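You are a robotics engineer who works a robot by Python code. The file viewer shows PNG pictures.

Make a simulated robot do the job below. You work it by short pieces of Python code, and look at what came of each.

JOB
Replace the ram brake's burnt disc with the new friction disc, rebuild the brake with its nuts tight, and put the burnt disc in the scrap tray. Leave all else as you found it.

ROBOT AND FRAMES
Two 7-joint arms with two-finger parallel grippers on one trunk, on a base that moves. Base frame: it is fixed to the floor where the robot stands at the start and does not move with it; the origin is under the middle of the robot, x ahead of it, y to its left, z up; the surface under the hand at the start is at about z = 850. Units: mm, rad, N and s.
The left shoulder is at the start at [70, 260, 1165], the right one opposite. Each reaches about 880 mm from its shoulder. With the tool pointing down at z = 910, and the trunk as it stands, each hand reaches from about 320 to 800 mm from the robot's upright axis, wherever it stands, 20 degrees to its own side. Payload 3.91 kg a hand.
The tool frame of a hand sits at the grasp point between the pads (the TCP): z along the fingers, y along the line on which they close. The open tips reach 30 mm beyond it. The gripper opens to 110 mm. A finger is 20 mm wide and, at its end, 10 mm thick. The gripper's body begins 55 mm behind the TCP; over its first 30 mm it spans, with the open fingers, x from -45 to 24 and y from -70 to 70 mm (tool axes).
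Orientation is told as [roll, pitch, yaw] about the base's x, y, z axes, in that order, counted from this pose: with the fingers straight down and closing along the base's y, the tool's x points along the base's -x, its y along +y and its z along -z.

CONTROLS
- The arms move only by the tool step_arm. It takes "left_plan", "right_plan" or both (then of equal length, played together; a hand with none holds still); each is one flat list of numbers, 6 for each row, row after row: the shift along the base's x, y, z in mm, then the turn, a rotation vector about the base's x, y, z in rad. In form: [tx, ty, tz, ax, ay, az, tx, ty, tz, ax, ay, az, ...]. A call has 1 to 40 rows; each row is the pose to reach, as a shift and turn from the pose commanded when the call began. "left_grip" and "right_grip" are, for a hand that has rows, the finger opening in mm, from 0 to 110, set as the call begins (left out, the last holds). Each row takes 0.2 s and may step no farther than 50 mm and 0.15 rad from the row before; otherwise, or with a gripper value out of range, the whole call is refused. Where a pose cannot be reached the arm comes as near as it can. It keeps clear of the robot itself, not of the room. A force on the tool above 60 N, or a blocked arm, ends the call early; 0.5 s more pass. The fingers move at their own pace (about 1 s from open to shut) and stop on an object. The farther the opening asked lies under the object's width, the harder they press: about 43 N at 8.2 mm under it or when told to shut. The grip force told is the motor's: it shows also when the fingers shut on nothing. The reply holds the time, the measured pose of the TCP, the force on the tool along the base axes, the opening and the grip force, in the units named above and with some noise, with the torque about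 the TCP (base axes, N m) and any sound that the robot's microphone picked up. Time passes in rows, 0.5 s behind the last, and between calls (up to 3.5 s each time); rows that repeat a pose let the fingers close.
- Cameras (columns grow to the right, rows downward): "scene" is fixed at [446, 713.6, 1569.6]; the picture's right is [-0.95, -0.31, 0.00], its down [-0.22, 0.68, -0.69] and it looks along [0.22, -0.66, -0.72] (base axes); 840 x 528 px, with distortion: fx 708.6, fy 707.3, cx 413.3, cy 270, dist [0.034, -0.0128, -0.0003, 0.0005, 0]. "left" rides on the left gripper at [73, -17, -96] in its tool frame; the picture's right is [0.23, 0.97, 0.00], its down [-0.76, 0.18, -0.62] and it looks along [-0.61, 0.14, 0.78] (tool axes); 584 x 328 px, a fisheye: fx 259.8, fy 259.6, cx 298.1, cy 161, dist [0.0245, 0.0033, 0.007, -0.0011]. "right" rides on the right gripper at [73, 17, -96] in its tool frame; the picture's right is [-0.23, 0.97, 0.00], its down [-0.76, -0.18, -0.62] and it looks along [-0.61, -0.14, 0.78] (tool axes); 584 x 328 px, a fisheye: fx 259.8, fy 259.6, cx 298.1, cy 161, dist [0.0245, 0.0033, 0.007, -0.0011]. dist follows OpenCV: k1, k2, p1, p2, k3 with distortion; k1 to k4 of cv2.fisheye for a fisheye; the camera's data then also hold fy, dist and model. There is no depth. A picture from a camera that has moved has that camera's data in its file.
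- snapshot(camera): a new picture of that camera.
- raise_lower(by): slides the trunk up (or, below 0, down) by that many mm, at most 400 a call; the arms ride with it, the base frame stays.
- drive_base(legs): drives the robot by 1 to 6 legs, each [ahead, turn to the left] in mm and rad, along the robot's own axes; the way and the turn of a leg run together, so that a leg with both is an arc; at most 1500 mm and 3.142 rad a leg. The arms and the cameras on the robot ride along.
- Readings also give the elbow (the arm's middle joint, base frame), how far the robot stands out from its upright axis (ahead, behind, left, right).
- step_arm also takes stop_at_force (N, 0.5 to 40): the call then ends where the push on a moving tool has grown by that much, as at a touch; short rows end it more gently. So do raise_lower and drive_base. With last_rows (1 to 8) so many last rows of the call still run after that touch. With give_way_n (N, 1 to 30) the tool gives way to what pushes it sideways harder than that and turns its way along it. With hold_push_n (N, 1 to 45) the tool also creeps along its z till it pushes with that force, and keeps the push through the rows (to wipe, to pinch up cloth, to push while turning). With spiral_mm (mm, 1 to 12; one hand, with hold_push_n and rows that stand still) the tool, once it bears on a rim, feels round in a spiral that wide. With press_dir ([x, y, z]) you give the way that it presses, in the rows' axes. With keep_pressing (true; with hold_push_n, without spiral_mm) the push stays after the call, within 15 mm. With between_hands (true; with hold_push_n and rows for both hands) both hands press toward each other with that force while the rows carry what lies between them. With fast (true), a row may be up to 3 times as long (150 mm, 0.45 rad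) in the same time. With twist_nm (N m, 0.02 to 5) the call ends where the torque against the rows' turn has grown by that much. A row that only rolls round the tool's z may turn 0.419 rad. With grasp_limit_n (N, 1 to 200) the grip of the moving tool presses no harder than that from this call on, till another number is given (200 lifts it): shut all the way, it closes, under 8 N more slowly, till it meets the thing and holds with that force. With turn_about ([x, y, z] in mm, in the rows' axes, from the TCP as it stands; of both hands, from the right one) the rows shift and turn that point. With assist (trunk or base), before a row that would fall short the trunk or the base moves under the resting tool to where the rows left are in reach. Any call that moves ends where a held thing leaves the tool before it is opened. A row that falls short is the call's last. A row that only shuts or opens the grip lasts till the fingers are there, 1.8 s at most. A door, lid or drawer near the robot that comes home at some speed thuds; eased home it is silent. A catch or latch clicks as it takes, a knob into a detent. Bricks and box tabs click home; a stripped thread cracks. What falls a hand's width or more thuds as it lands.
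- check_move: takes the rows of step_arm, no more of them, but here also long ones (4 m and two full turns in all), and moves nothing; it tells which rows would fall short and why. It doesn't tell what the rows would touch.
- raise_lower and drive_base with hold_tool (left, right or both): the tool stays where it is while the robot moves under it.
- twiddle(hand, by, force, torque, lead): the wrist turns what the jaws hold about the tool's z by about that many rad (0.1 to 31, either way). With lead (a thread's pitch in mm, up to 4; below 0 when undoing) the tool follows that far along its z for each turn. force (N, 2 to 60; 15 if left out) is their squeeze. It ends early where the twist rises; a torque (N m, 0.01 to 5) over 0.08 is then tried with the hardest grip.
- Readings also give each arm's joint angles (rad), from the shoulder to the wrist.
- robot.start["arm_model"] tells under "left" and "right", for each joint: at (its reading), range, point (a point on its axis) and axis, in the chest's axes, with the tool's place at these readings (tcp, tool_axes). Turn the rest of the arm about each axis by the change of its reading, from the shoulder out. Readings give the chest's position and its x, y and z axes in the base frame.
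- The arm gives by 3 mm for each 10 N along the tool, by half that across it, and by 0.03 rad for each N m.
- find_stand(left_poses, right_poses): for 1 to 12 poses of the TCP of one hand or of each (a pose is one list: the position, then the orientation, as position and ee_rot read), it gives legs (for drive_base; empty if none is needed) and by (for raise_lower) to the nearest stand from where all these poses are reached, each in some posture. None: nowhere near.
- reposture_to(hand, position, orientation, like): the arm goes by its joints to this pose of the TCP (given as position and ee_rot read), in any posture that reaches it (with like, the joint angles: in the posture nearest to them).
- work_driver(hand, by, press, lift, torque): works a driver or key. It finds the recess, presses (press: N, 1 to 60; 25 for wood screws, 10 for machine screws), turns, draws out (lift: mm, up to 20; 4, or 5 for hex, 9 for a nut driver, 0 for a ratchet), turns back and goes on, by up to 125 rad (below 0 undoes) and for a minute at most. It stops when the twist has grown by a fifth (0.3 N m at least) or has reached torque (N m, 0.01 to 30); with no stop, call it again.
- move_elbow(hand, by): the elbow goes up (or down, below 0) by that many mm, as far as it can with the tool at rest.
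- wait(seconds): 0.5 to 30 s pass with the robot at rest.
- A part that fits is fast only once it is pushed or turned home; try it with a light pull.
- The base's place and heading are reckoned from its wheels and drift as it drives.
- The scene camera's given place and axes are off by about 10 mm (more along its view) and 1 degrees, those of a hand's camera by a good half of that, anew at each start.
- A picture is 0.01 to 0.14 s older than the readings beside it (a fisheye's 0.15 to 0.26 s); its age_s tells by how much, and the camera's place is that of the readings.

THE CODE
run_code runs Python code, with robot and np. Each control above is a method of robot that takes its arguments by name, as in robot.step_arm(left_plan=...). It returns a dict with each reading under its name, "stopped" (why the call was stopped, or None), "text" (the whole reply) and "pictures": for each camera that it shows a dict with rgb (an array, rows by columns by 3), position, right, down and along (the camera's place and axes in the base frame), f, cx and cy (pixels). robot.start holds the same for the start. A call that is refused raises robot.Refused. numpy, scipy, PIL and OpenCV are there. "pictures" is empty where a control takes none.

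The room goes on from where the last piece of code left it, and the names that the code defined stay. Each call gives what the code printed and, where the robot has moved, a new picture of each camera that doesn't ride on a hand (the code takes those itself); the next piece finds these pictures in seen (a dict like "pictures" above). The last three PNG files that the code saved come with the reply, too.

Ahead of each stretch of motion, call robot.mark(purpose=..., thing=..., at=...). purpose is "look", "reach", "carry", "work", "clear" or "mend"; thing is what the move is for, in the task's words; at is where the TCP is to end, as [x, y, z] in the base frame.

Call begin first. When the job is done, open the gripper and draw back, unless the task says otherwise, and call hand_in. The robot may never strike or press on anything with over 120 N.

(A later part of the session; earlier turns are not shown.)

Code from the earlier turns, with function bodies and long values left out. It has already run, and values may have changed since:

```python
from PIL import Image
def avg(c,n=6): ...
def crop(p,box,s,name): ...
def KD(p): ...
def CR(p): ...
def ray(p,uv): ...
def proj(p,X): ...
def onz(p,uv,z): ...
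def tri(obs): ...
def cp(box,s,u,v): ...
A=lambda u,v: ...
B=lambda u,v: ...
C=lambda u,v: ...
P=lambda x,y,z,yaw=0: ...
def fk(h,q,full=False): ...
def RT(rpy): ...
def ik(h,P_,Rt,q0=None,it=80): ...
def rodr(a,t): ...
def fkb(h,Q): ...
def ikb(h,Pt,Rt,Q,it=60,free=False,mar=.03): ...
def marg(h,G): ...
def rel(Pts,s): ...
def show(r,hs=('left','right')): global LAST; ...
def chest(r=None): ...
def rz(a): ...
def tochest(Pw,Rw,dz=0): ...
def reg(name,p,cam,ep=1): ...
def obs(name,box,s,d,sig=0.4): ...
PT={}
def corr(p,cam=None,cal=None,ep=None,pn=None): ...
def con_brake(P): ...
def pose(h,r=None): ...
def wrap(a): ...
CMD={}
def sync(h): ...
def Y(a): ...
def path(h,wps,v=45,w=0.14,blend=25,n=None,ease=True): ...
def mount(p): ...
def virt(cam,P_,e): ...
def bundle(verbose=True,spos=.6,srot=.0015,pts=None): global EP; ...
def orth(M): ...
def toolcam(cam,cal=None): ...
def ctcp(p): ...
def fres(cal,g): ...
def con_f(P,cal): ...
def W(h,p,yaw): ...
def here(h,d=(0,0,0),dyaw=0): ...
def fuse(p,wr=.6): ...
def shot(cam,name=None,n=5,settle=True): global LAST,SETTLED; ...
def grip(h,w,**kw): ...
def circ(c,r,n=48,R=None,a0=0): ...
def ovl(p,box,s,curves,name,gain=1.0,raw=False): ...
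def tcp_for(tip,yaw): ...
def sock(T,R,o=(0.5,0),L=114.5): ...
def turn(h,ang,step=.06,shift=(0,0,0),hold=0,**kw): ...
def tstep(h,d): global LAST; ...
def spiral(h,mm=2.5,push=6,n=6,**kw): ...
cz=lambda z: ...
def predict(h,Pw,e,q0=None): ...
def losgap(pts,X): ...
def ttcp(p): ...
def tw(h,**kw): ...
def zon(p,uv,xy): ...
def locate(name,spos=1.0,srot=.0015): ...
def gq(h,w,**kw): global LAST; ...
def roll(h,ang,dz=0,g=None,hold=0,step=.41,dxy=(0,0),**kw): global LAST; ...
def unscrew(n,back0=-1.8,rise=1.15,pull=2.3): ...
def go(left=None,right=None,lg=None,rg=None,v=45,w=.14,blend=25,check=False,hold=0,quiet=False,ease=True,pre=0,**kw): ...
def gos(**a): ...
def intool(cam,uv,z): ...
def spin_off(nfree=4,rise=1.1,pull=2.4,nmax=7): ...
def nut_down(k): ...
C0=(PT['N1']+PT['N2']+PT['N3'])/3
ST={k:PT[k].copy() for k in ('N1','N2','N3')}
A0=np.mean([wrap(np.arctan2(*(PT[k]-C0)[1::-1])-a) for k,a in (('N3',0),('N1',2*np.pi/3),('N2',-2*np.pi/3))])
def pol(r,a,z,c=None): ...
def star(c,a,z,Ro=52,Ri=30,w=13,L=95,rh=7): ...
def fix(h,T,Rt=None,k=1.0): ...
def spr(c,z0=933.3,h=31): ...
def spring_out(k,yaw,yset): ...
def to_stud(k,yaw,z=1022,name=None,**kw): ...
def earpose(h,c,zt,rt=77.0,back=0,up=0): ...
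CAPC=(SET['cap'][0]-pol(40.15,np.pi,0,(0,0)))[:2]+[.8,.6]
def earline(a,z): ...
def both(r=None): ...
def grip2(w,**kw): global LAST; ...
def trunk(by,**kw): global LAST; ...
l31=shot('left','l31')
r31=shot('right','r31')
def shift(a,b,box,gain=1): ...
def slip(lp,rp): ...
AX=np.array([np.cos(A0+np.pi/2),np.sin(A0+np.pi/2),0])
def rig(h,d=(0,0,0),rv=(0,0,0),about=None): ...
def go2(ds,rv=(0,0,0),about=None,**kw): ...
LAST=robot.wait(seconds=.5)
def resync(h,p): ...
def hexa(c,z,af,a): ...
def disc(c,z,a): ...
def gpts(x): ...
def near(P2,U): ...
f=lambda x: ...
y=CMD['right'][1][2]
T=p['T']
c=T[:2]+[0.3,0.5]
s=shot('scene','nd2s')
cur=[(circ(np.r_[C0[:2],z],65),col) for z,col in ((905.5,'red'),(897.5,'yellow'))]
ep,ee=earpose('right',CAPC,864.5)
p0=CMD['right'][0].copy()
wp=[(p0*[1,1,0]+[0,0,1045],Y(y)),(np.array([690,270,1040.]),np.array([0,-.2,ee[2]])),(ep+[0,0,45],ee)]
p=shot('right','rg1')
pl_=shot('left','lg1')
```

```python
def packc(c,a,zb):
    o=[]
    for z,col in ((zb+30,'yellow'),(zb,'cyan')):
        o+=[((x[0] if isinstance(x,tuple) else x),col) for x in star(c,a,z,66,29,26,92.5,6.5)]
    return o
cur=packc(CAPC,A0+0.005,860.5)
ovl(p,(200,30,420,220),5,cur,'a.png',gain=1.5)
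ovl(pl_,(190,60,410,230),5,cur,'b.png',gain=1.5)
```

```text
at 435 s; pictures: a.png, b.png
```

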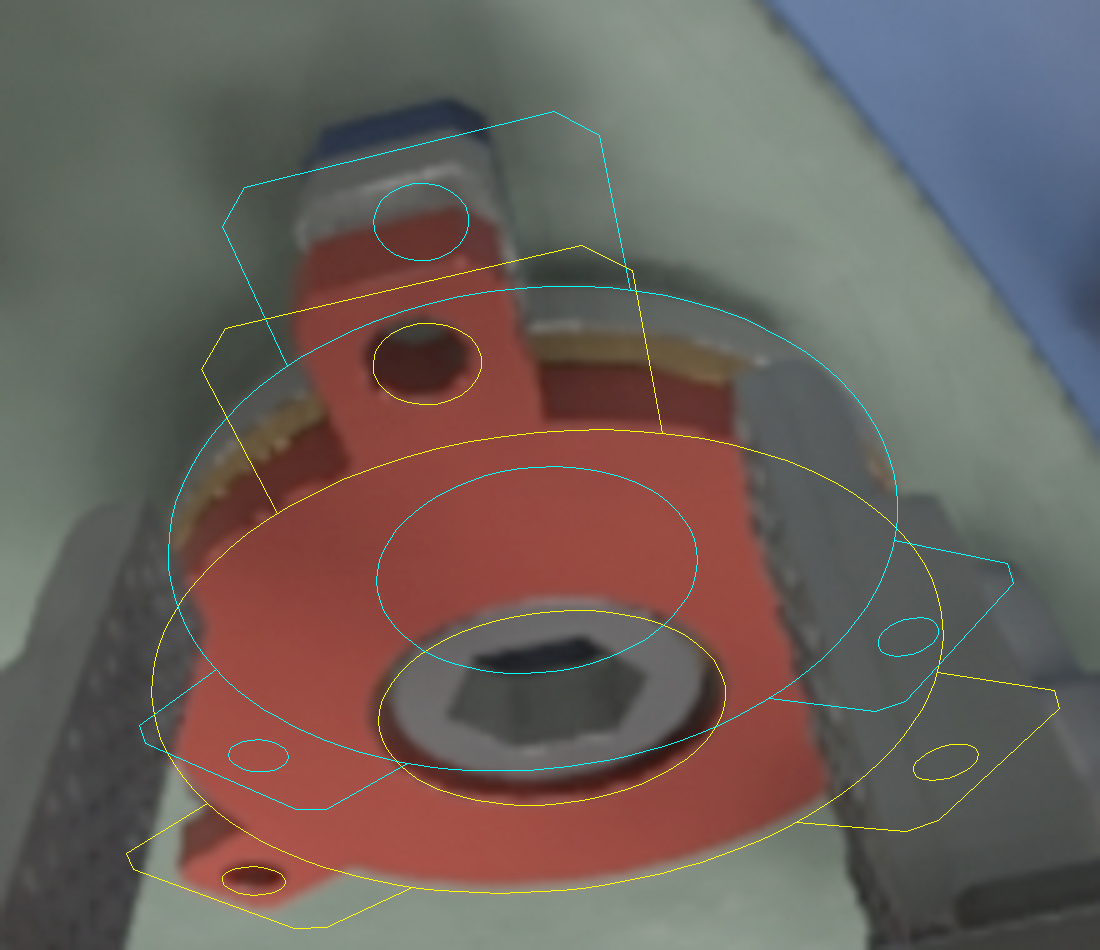

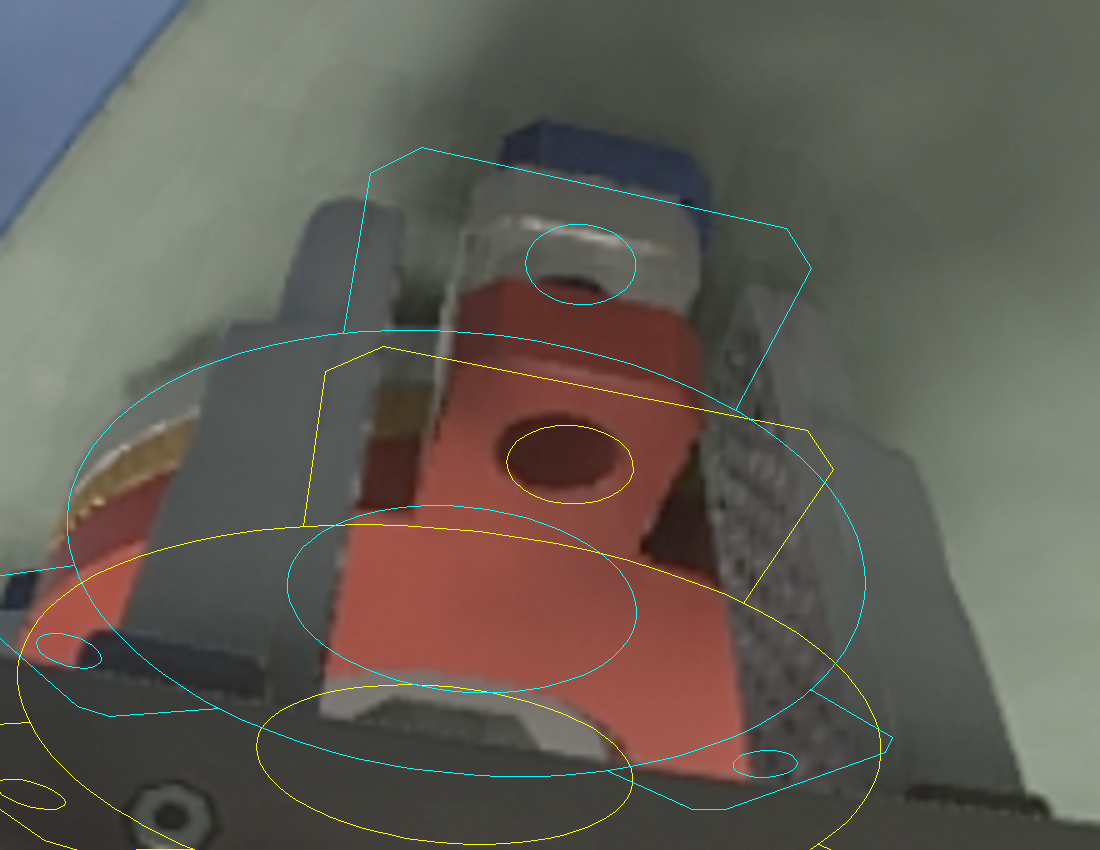

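```python
b1=(200,30,420,220); b2=(190,60,410,230)
for z in (890.5,889.5,888.5):
    a=onz(corr(p),cp(b1,5,416,357),z); b=onz(corr(pl_),cp(b2,5,560,451),z); c_=onz(corr(p),cp(b1,5,252,872),z)
    print(z,a,b,c_,np.linalg.norm(a-b),np.degrees(np.arctan2(*(b-a)[1::-1])-np.pi/2), np.linalg.norm(a-c_),np.linalg.norm(b-c_),(a+b+c_)/3)
cur=[(hexa([772.5,321.5],888,29.5,A0+np.pi/6+0.01),'cyan'),circ(np.r_[772.5,321.5,888],26,64)]
ovl(p,(265,135,355,200),10,cur,'a.png',gain=1.5)
```

```text
890.5 [721.19 258.29 890.5 ] [742.34 398.21 890.5 ] [847.87 306.16 890.5 ] 141.512231436953 -8.595661134018872 135.42064817671658 140.0395402455721 [770.47 320.89 890.5 ]
889.5 [721.88 258.8  889.5 ] [743.   397.16 889.5 ] [849.63 307.07 889.5 ] 139.95847993887287 -8.680700758348063 136.5635339398346 139.58688012236937 [771.5  321.01 889.5 ]
888.5 [722.56 259.31 888.5 ] [743.66 396.1  888.5 ] [851.38 307.98 888.5 ] 138.405043679179 -8.767649520330266 137.70641970295247 139.16931028164626 [772.54 321.13 888.5 ]
at 435 s; pictures: a.png
```

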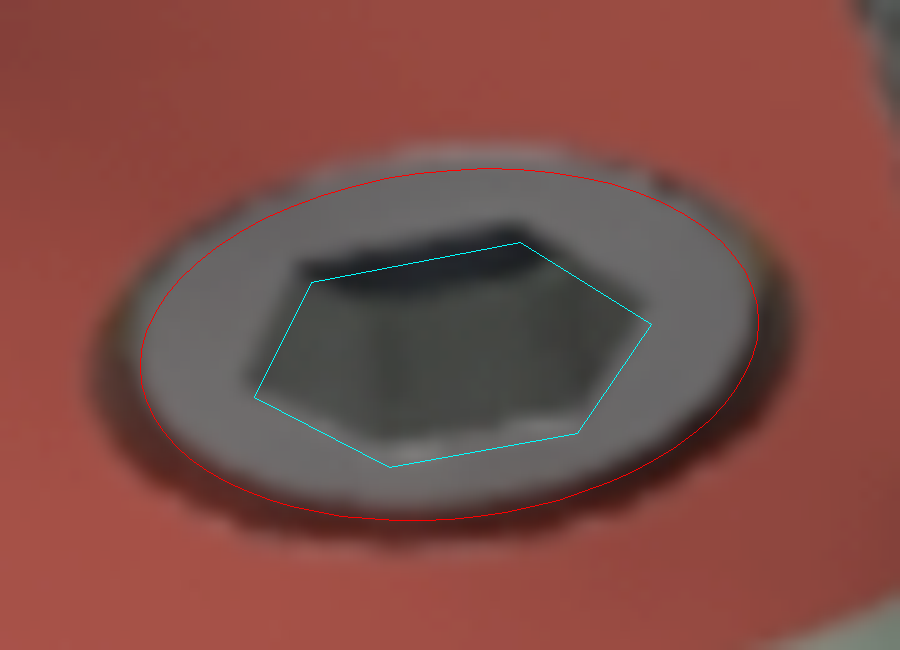

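```python
PC=np.array([772.4,321.2]); DA=0.016
def earpose2(h,c,zt,da):
    p,e=earpose(h,c,zt); Z=rz(da); p=np.r_[c,0]+Z@(p-np.r_[c,0]); return p,e+[0,0,da]
EL=earpose2('left',PC,864.0,DA); ER=earpose2('right',PC,864.0,DA); print(EL,ER,CMD)
EL[1][2]=CMD['left'][1][2]+wrap(EL[1][2]-CMD['left'][1][2])
r=go(left=[EL],right=[ER],rg=40,v=10,stop_at_force=8); both()
```

```text
(array([741.98, 400.26, 892.99]), array([ 0.  , -0.26, -1.2 ])) (array([719.14, 255.33, 892.99]), array([ 0.  , -0.26, -5.39])) {'left': [array([742.71, 401.84, 887.79]), array([-0.  , -0.26, -1.22])], 'right': [array([718.14, 256.79, 938.49]), array([ 0.  , -0.26, -5.41])]}
left [740.6, 398.1, 900.8] [0.007, -0.263, -1.189] F [0.1, -0.2, -0.1] T [0.03, -0.05, -0.01] w 38.0 0.1 q [1.44, 0.234, -1.88, 1.405, -0.951, -0.087, 1.59]
right [718.4, 253.8, 891.8] [0.001, -0.263, 0.894] F [0.9, 0.9, 0.4] T [0.01, 0.0, -0.06] w 40.3 0.0 q [1.496, 0.262, -2.032, 1.534, -0.836, -0.138, 1.878]
  meas-cmd [-1.38 -2.16  7.81] [ 7. -3. 15.]
  meas-cmd [-0.74 -1.53 -1.19] [ 1. -3.  3.]
   left [740.6, 398.1, 900.8] [0.007, -0.263, -1.189] F [0.1, -0.2, -0.1] T [0.03, -0.05, -0.01] w 38.0 0.1
   right [718.4, 253.8, 891.8] [0.001, -0.263, 0.894] F [0.9, 0.9, 0.4] T [0.01, 0.0, -0.06] w 40.3 0.0
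   chest [167.8, 364.8, 1300.3] [-810.0, 130.0]   t 437.4
at 437 s; pictures: scene
```

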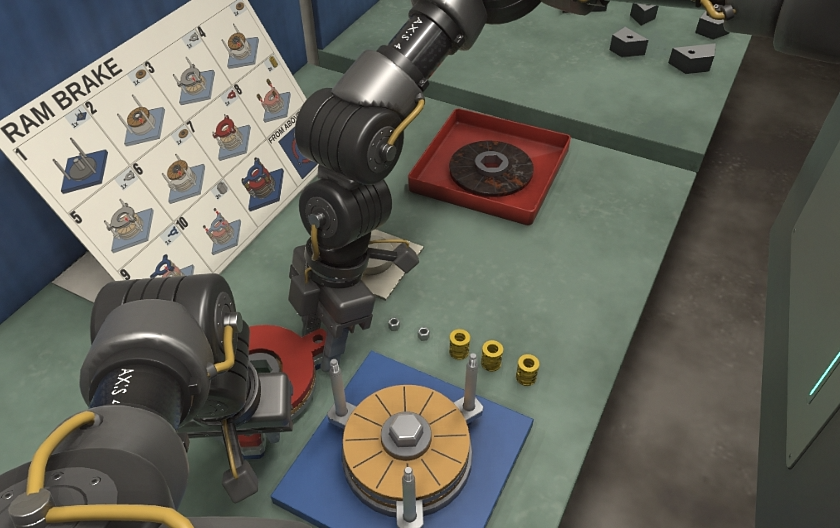

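```python
CMD['left'][0]+=[-1.5,-1.7,7.7]; CMD['left'][1]+=[0.007,-0.003,0.015]
ER2=(ER[0]+[0.4,0.8,0.6],ER[1])
r=go(left=[EL],right=[ER2],v=4,stop_at_force=8); both()
p=shot('right','rg2'); print(p['T'],p['off'])
pl_=shot('left','lg2'); print(pl_['T'],pl_['off'])
crop(p,(200,60,400,230),5,'a.png'); crop(pl_,(200,60,400,230),5,'b.png')
```

```text
left [743.0, 399.8, 892.9] [0.009, -0.262, -1.204] F [0.5, 0.2, 0.5] T [-0.01, -0.01, -0.02] w 38.0 0.0 q [1.426, 0.232, -1.887, 1.386, -0.939, -0.082, 1.56]
right [718.7, 254.5, 891.8] [0.002, -0.264, 0.893] F [0.4, 0.6, -0.1] T [-0.01, 0.01, -0.02] w 40.3 0.0 q [1.497, 0.262, -2.03, 1.534, -0.838, -0.136, 1.878]
  meas-cmd [ 1.02 -0.46 -0.09] [ 9. -2. -0.]
  meas-cmd [-0.84 -1.63 -1.79] [ 2. -4.  2.]
   left [743.0, 399.8, 892.9] [0.009, -0.262, -1.204] F [0.5, 0.2, 0.5] T [-0.01, -0.01, -0.02] w 38.0 0.0
   right [718.7, 254.5, 891.8] [0.002, -0.264, 0.893] F [0.4, 0.6, -0.1] T [-0.01, 0.01, -0.02] w 40.3 0.0
   chest [167.8, 364.8, 1300.3] [-810.0, 130.0]   t 438.5
[718.53 254.9  891.43] [-1.   -1.23 -2.16]
[742.25 399.68 893.08] [ 0.26 -0.58  0.09]
at 439 s; pictures: scene, a.png, b.png
```

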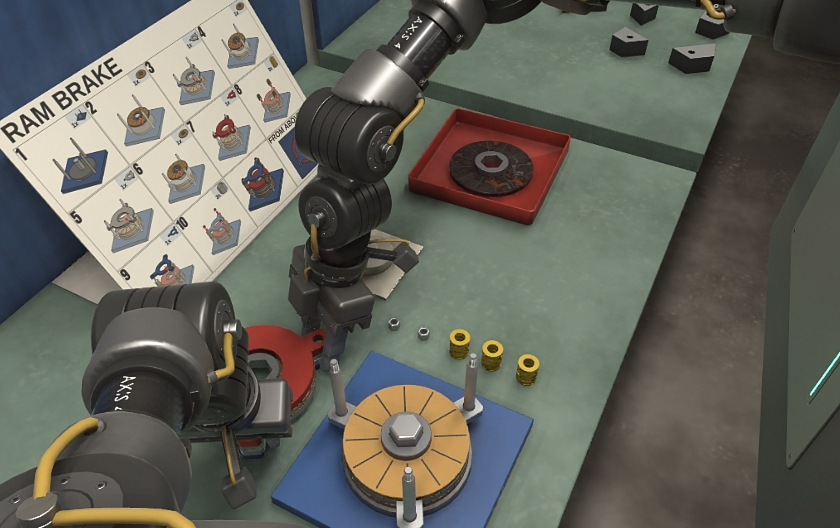

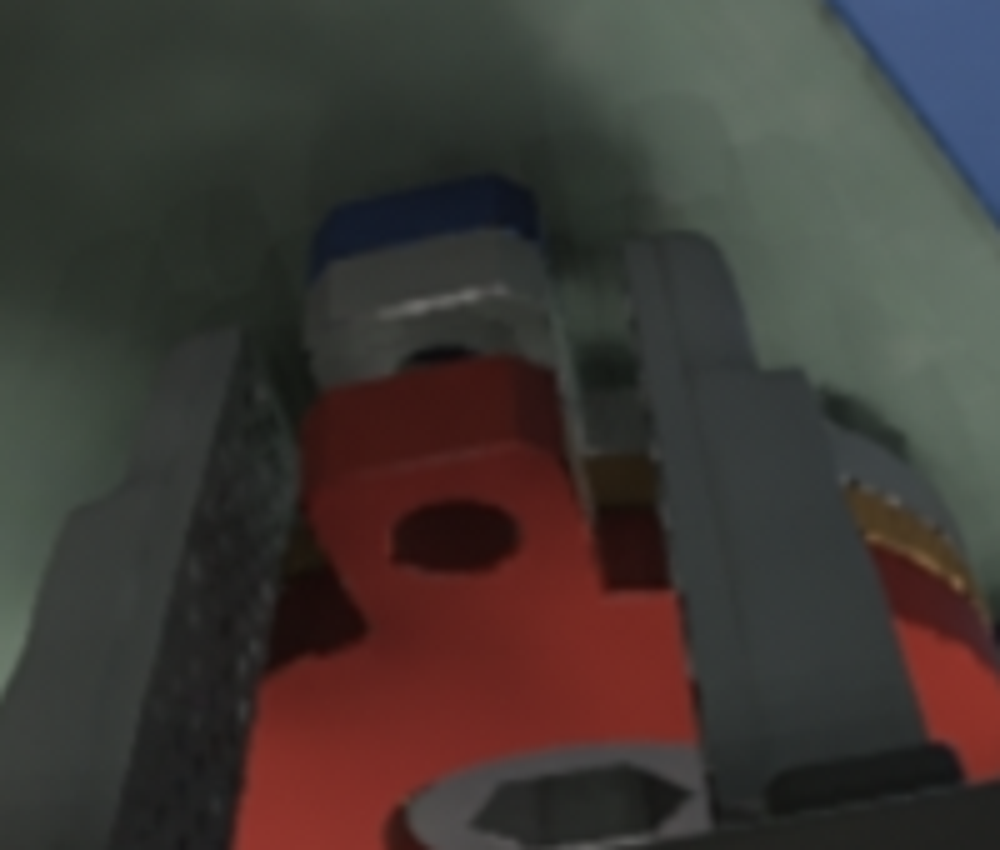

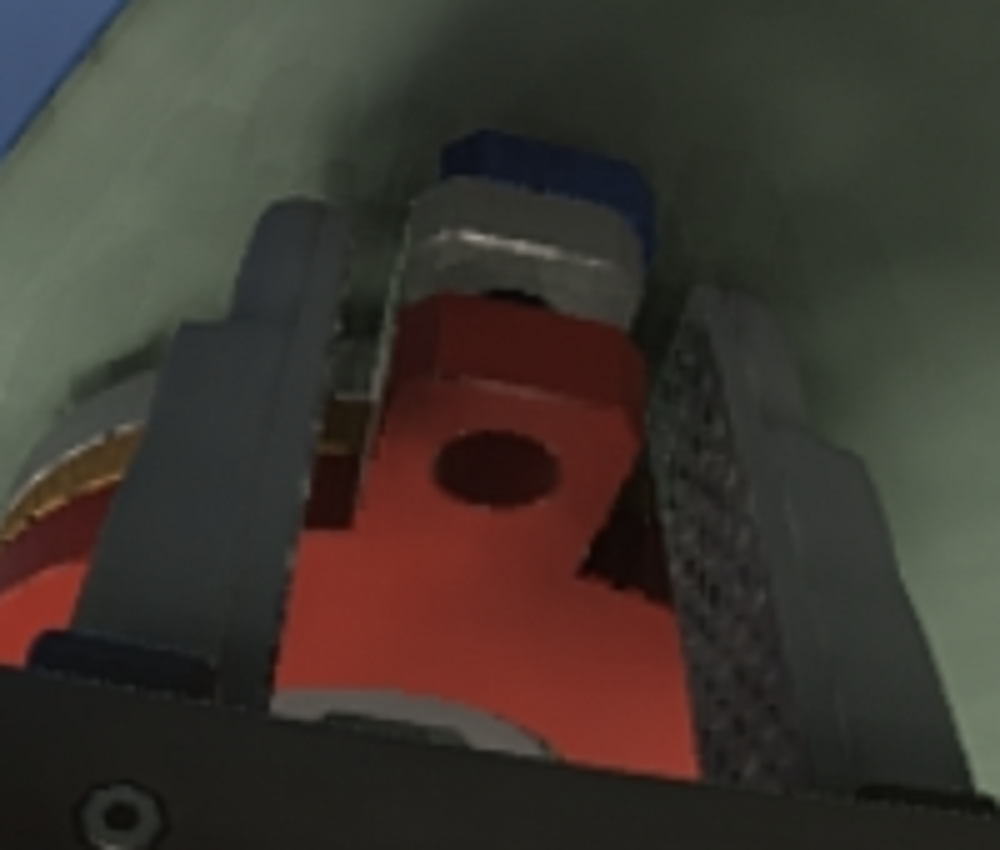

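```python
A=np.hstack([np.array(crop(r31,(200,60,400,230),3,'x.png')),np.array(crop(l31,(200,60,400,230),3,'x.png'))])
B=np.hstack([np.array(crop(p,(200,60,400,230),3,'x.png')),np.array(crop(pl_,(200,60,400,230),3,'x.png'))])
Image.fromarray(np.clip(255*(np.vstack([A,B])/255.)**(1/1.4),0,255).astype(np.uint8)).save('a.png'); print(r31['T'],l31['T'],r31['w'],l31['w'])
```

```text
[522.72 297.31 936.84] [545.74 441.5  937.28] 25.8 25.8
at 439 s; pictures: x.png, a.png
```

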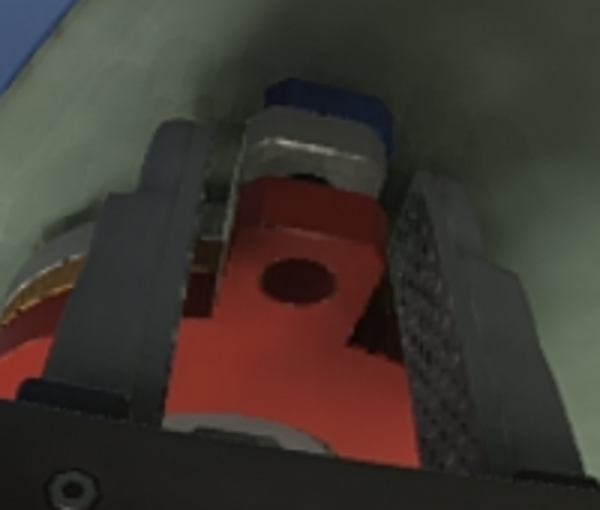

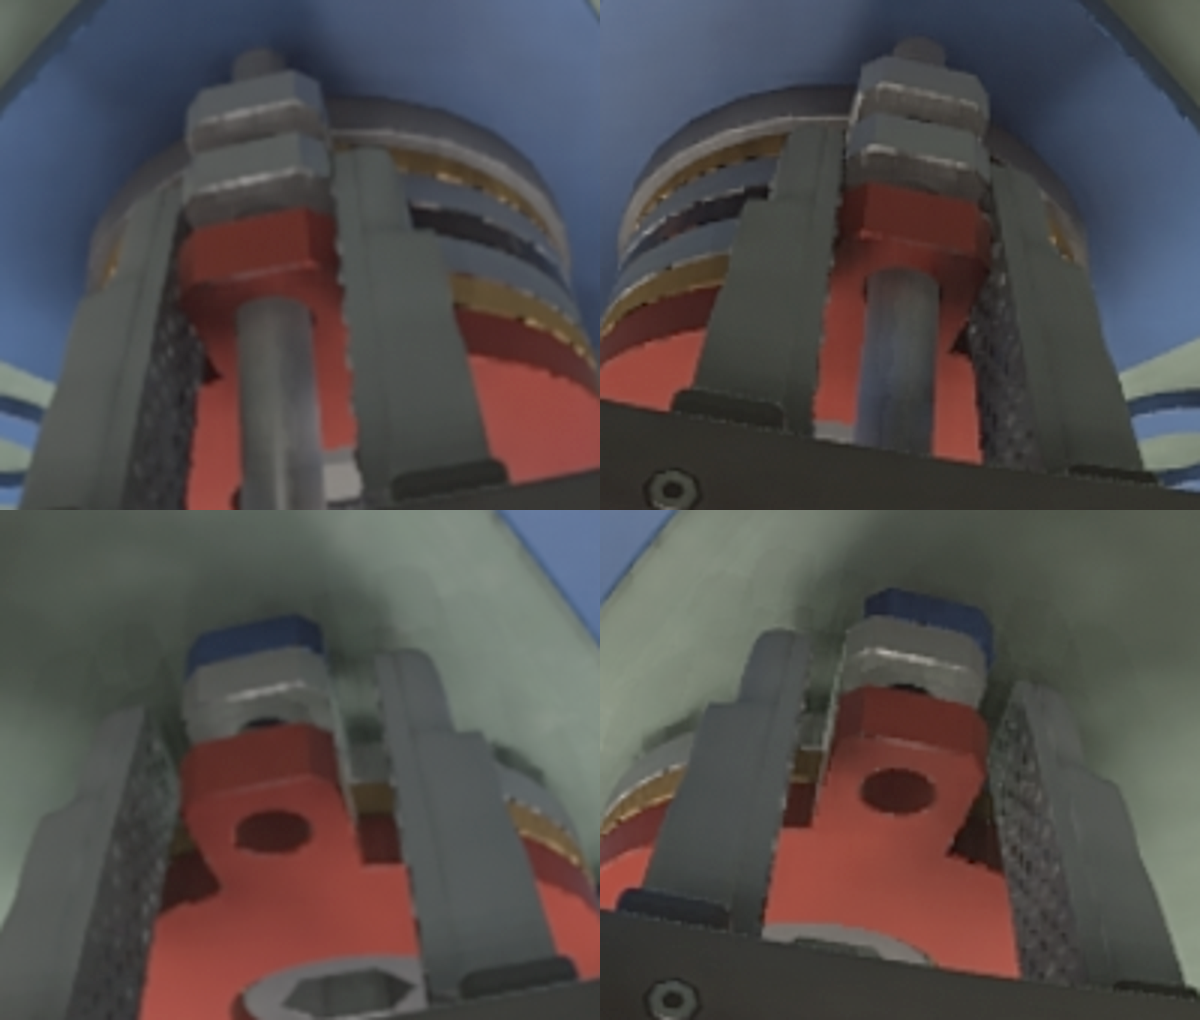

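```python
r=robot.step_arm(left_plan=[0]*6,right_plan=[0,0,1.0,0,0,0],left_grip=0,right_grip=0,grasp_limit_n=200); LAST=r; CMD['right'][0][2]+=1.0; both()
if r['left_finger_force']<38 or r['right_finger_force']<38:
    LAST=robot.wait(seconds=0.5); both()
p=shot('right','rg3'); print(p['T'],p['off'])
pl_=shot('left','lg3'); print(pl_['T'],pl_['off'])
B=np.hstack([np.array(crop(p,(200,60,400,230),3,'x.png')),np.array(crop(pl_,(200,60,400,230),3,'x.png'))])
Image.fromarray(np.clip(255*(np.vstack([A,B])/255.)**(1/1.4),0,255).astype(np.uint8)).save('a.png')
import os; os.remove('x.png')
```

```text
left [742.7, 399.8, 892.7] [-0.001, -0.262, -1.203] F [-2.3, -0.1, 0.7] T [0.01, 0.02, -0.06] w 25.6 43.0
   right [718.4, 255.2, 891.7] [-0.001, -0.264, 0.891] F [2.2, -0.1, -0.2] T [-0.01, -0.02, -0.06] w 25.8 43.1
   chest [167.7, 364.7, 1300.3] [-810.0, 130.0]   t 439.7
[718.56 254.93 891.71] [-0.98 -1.19 -2.88]
[742.85 399.68 893.21] [ 0.87 -0.58  0.22]
at 440 s; pictures: scene, a.png
```

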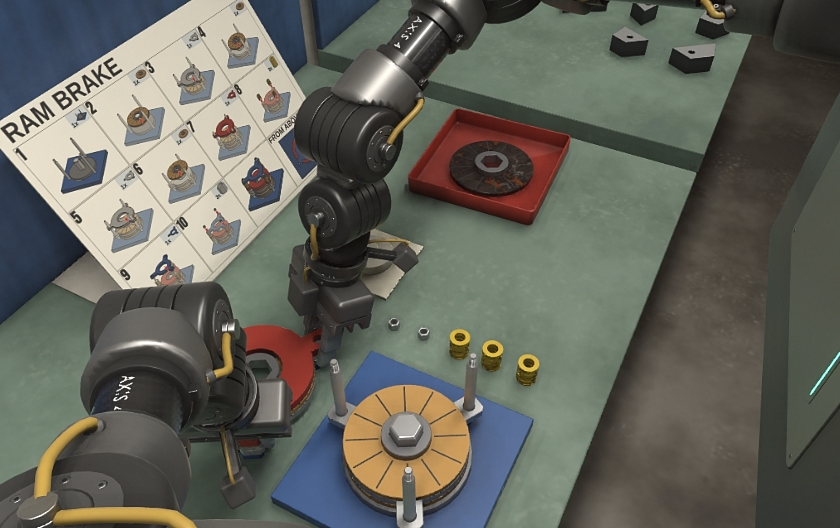

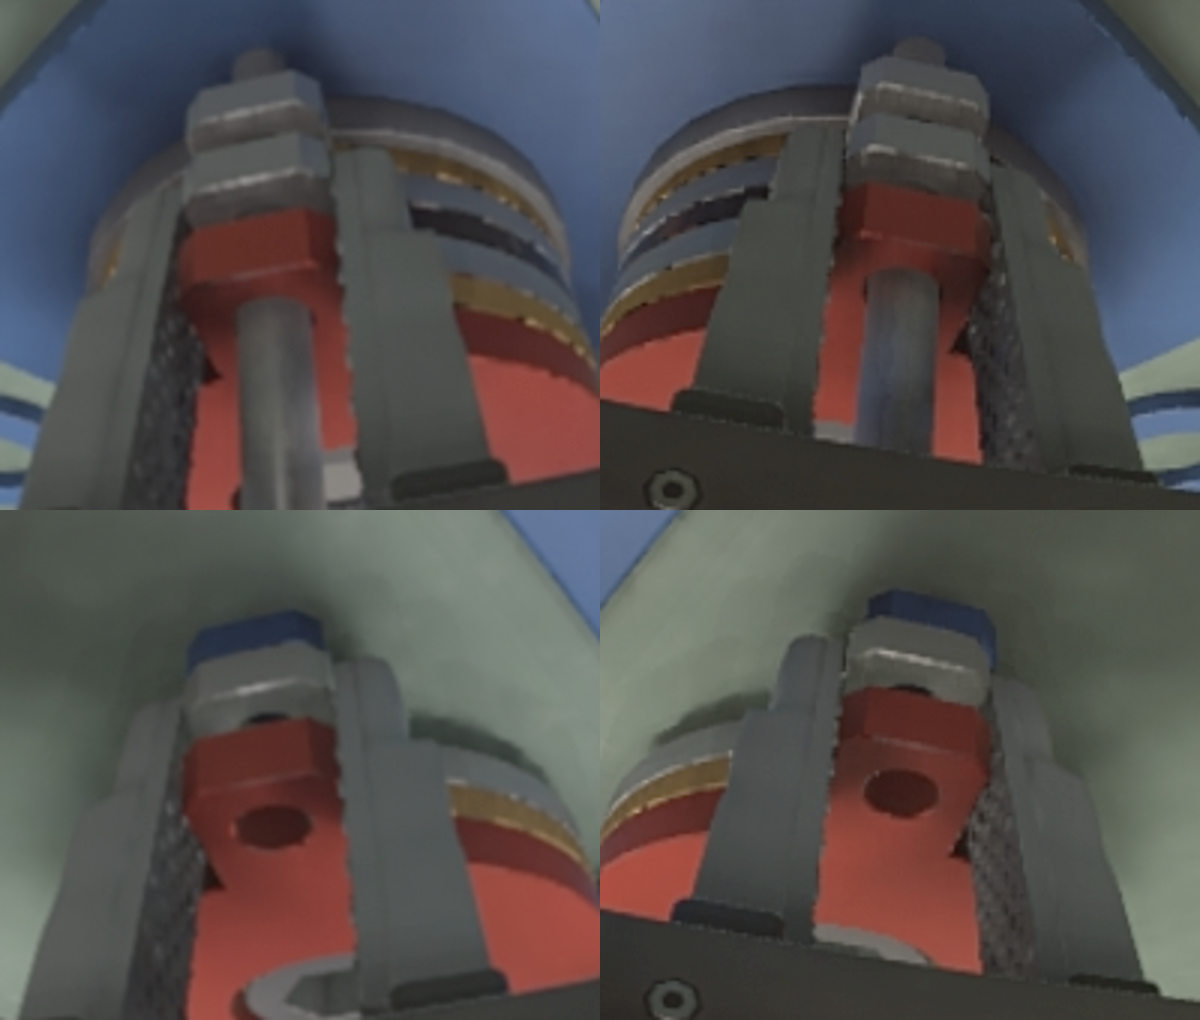

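```python
CMD['right'][0]=np.array([718.6,255.0,892.3]); CMD['left'][0]=np.array([742.6,399.8,893.0])
rg3,lg3=p,pl_
robot.mark(purpose='carry',thing='brake plates back onto the studs',at=[523,297.3,937.5])
mid=(CMD['left'][0]+CMD['right'][0])/2; mid[2]-=14
r=go2([0,0,24],rv=-0.016*AX,about=mid,v=6,hold=2)
p=shot('right','rg4'); print(p['T'],p['off'])
pl_=shot('left','lg4'); print(pl_['T'],pl_['off'])
def side(pr,pl,box=(200,60,400,230),s=3):
    f=lambda q:np.array(Image.fromarray(q['rgb']).crop(box).resize((int((box[2]-box[0])*s),int((box[3]-box[1])*s)),Image.BICUBIC))
    return np.hstack([f(pr),f(pl)])
def gsave(a,name,g=1.4): Image.fromarray(np.clip(255*(a/255.)**(1/g),0,255).astype(np.uint8)).save(name)
gsave(np.vstack([side(rg3,lg3),side(p,pl_)]),'a.png')
```

```text
left [743.1, 400.4, 916.4] [-0.001, -0.264, -1.206] F [0.3, -2.4, -12.5] T [-0.03, 0.58, -0.04] w 25.6 43.1
   right [719.3, 256.0, 916.1] [0.0, -0.261, 0.887] F [0.2, 1.5, -13.2] T [0.11, 0.47, 0.0] w 25.8 43.3
   chest [172.4, 365.4, 1306.1] [-810.0, 130.0]  ['left_mean force: [-0.76, -1.98, -12.1]', 'right_mean force: [0.38, 2.01, -13.7]'] t 441.9
[719.52 255.95 915.34] [ 1.14  0.91 -0.97]
[743.8  400.67 916.17] [ 1.42  0.83 -0.82]
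at 442 s; pictures: scene, a.png
```

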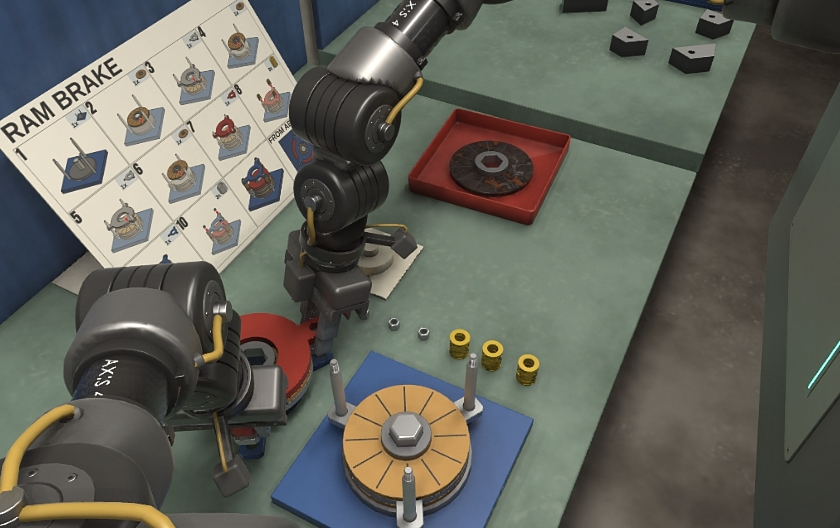

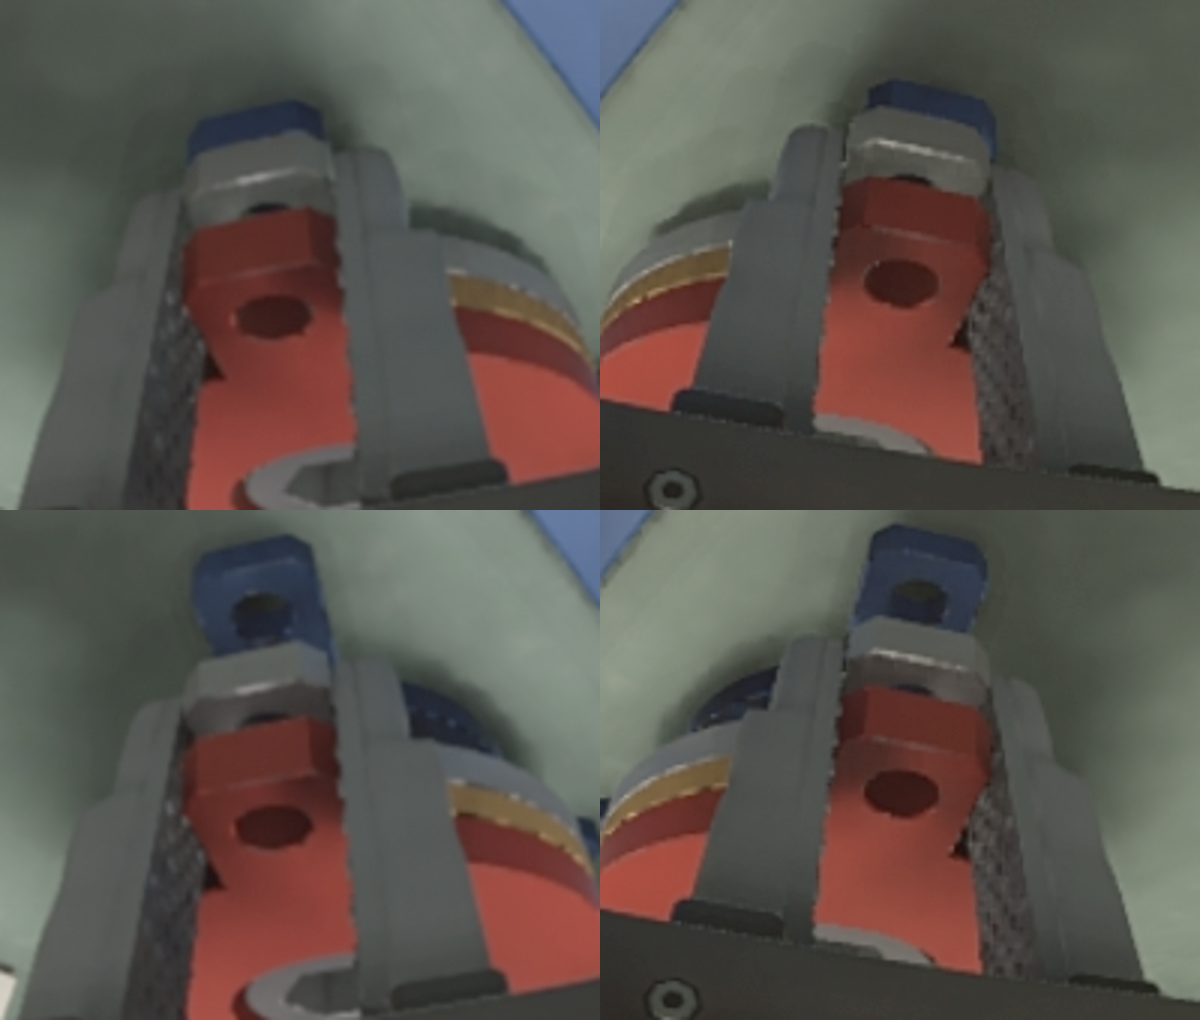

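```python
Lm,Rm=pl_['T'],p['T']
d=(np.array([547.0,441.5])+[522.9,297.3])/2-(Lm[:2]+Rm[:2])/2; print(d)
cen=(CMD['left'][0]+CMD['right'][0])/2
dz=1040-916.5
ds=[[0,0,dz-5],[d[0]*.25,d[1]*.25,dz+2],[d[0],d[1],dz+2],[d[0],d[1],1028-916.5]]
L=[rig('left',x,(0,0,-0.004*k),cen) for x,k in zip(ds,(0,.3,1,1))]; R_=[rig('right',x,(0,0,-0.004*k),cen) for x,k in zip(ds,(0,.3,1,1))]
go(left=L,right=R_,v=22,blend=12,check=True)
```

```text
[-196.71   41.09]
17 rows: every row is in reach
at 442 s; pictures: scene
```

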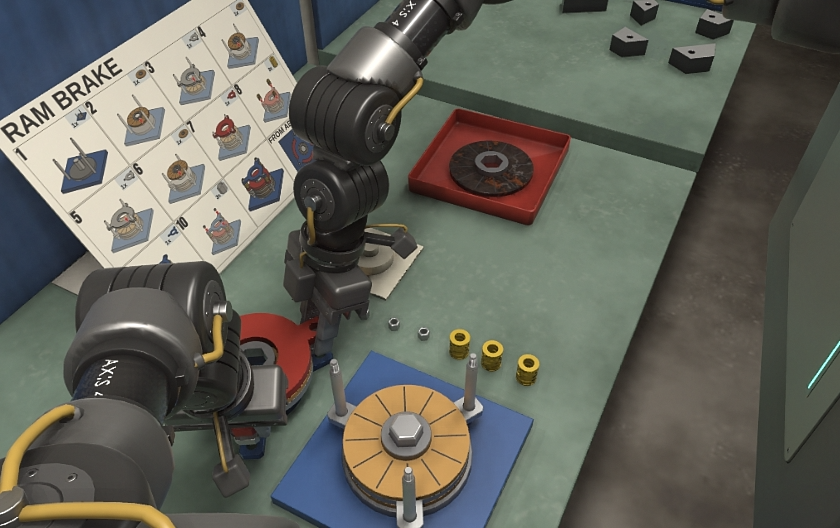

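```python
ds[-1][2]=1030-916.5
L=[rig('left',x,(0,0,-0.004*k),cen) for x,k in zip(ds,(0,.3,1,1))]; R_=[rig('right',x,(0,0,-0.004*k),cen) for x,k in zip(ds,(0,.3,1,1))]
r=go(left=L,right=R_,v=17,blend=12,quiet=True,hold=1); both()
p=shot('right','rg5'); print(p['T'],p['off'])
pl_=shot('left','lg5'); print(pl_['T'],pl_['off'])
gsave(np.vstack([side(rg3,lg3),side(p,pl_)]),'a.png')
gsave(np.vstack([side(p,p,(0,0,584,328),2)[:,:1168],side(pl_,pl_,(0,0,584,328),2)[:,:1168]]),'b.png',1.2)
```

```text
left [548.4, 440.5, 1029.6] [0.007, -0.265, -1.212] F [-0.9, 0.1, -14.7] T [0.1, 0.69, 0.05] w 26.1 43.4
   right [523.3, 296.8, 1030.3] [0.004, -0.271, 0.881] F [1.4, 0.5, -11.7] T [0.29, 0.36, -0.26] w 25.8 43.0
   chest [169.7, 364.5, 1307.7] [-816.0, 124.0]   t 447.8
[ 522.94  296.1  1029.08] [ 1.56 -0.08 -0.73]
[ 547.72  440.31 1029.5 ] [ 1.76 -0.57 -0.99]
at 448 s; pictures: scene, a.png, b.png
```

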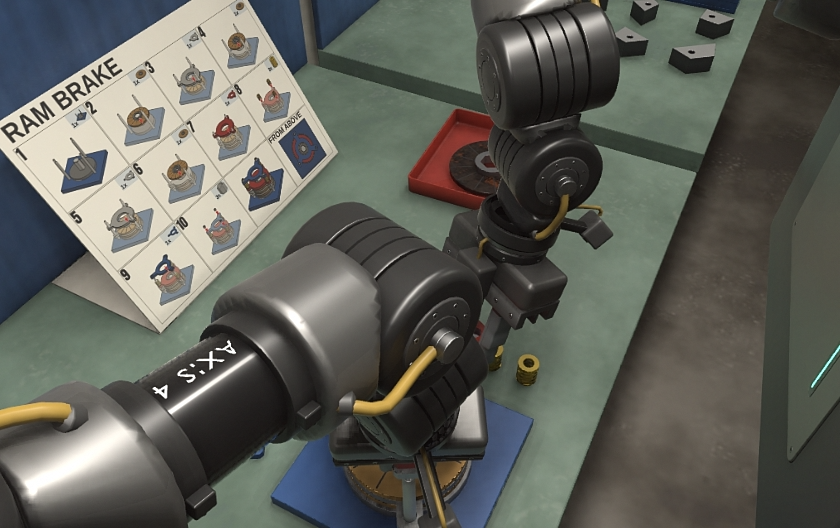

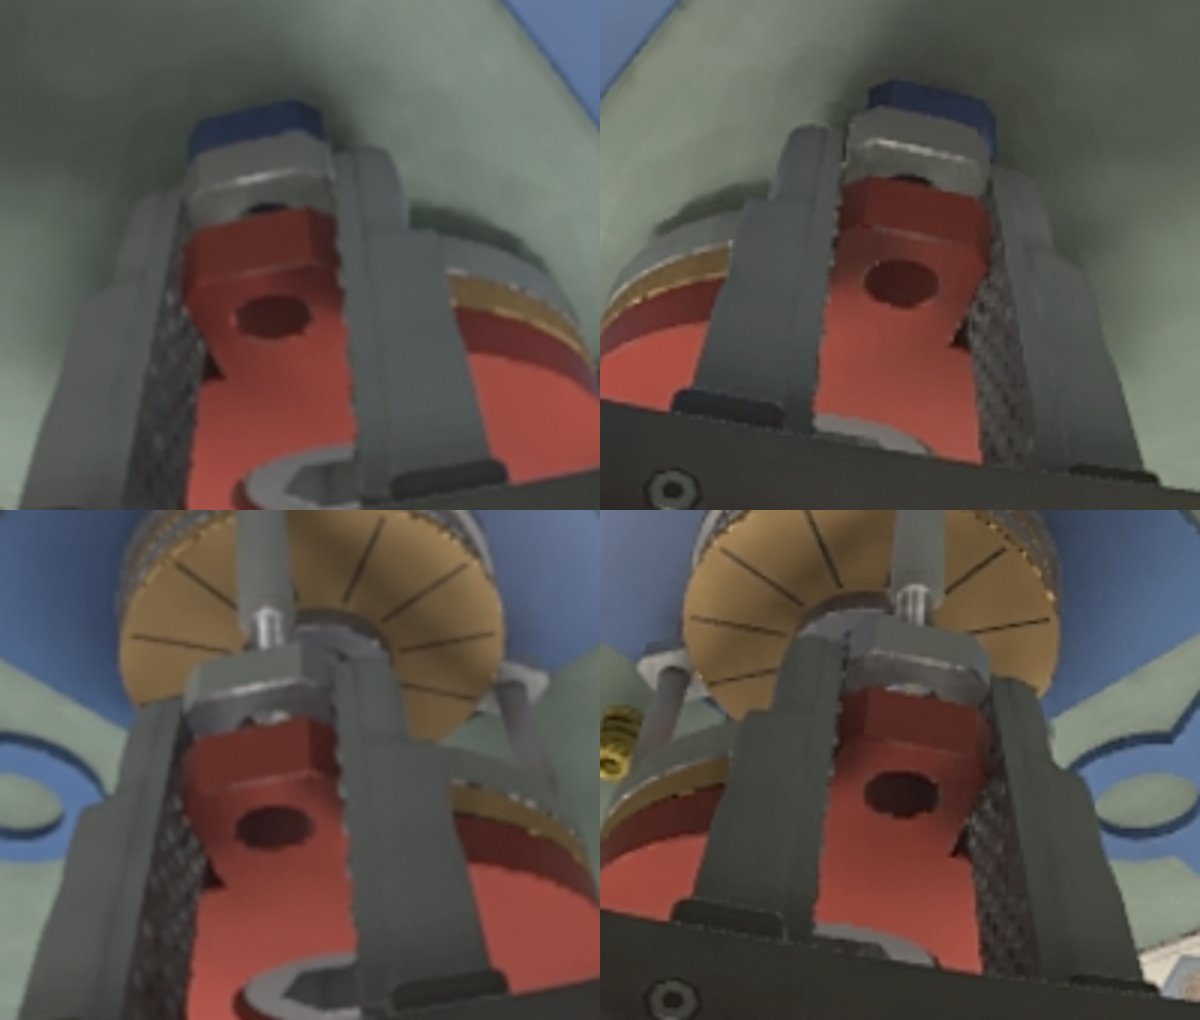

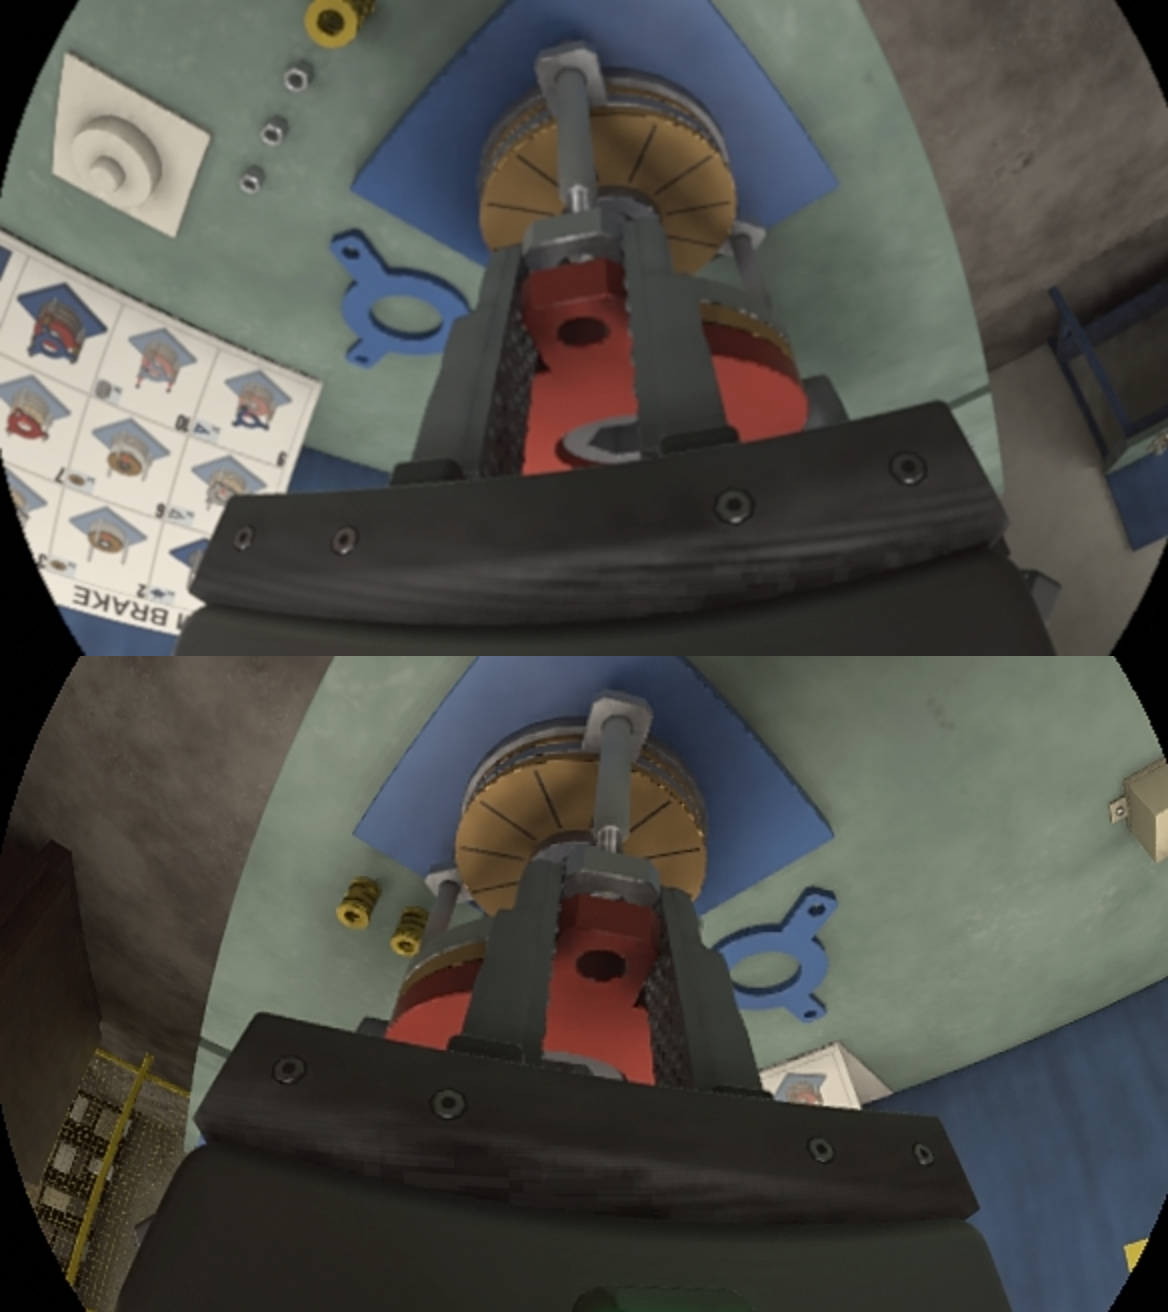

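```python
def studc(xy,col):
    return [(circ(np.r_[xy[:2],z],r_,24),col) for z,r_ in ((897.5,6),(972,6),(988.7,3.5))]
bx=(240,10,340,190); s=6
ims=[]
for q,k,uv in ((p,'N2',(275,826-510)),(pl_,'N1',(901-600,793-510))):
    px=cp((200,60,400,230),3,*uv)
    for dzr in (-1.5,-3.5):
        h=onz(corr(q),px,q['T'][2]+dzr); print(k,dzr,h,h[:2]-ST[k][:2])
    h=onz(corr(q),px,q['T'][2]-2.5)
    cur=studc(ST[k],'lime')+[(circ(np.r_[h[:2],z],6.5,24),'red') for z in (897.5,972,h[2]-30,h[2])]
    b=bx if k=='N2' else (255,10,355,190)
    ims.append(np.array(ovl(q,b,s,cur,None,gain=1.4)))
Image.fromarray(np.hstack(ims)).save('a.png')
```

```text
N2 -1.5 [ 524.39  299.03 1027.58] [-0.26 -1.78]
N2 -3.5 [ 526.6   300.79 1025.58] [ 1.95 -0.01]
N1 -1.5 [ 547.84  438.48 1028.  ] [-0.41  1.14]
N1 -3.5 [ 549.17  436.26 1026.  ] [ 0.91 -1.08]
at 448 s; pictures: a.png
```

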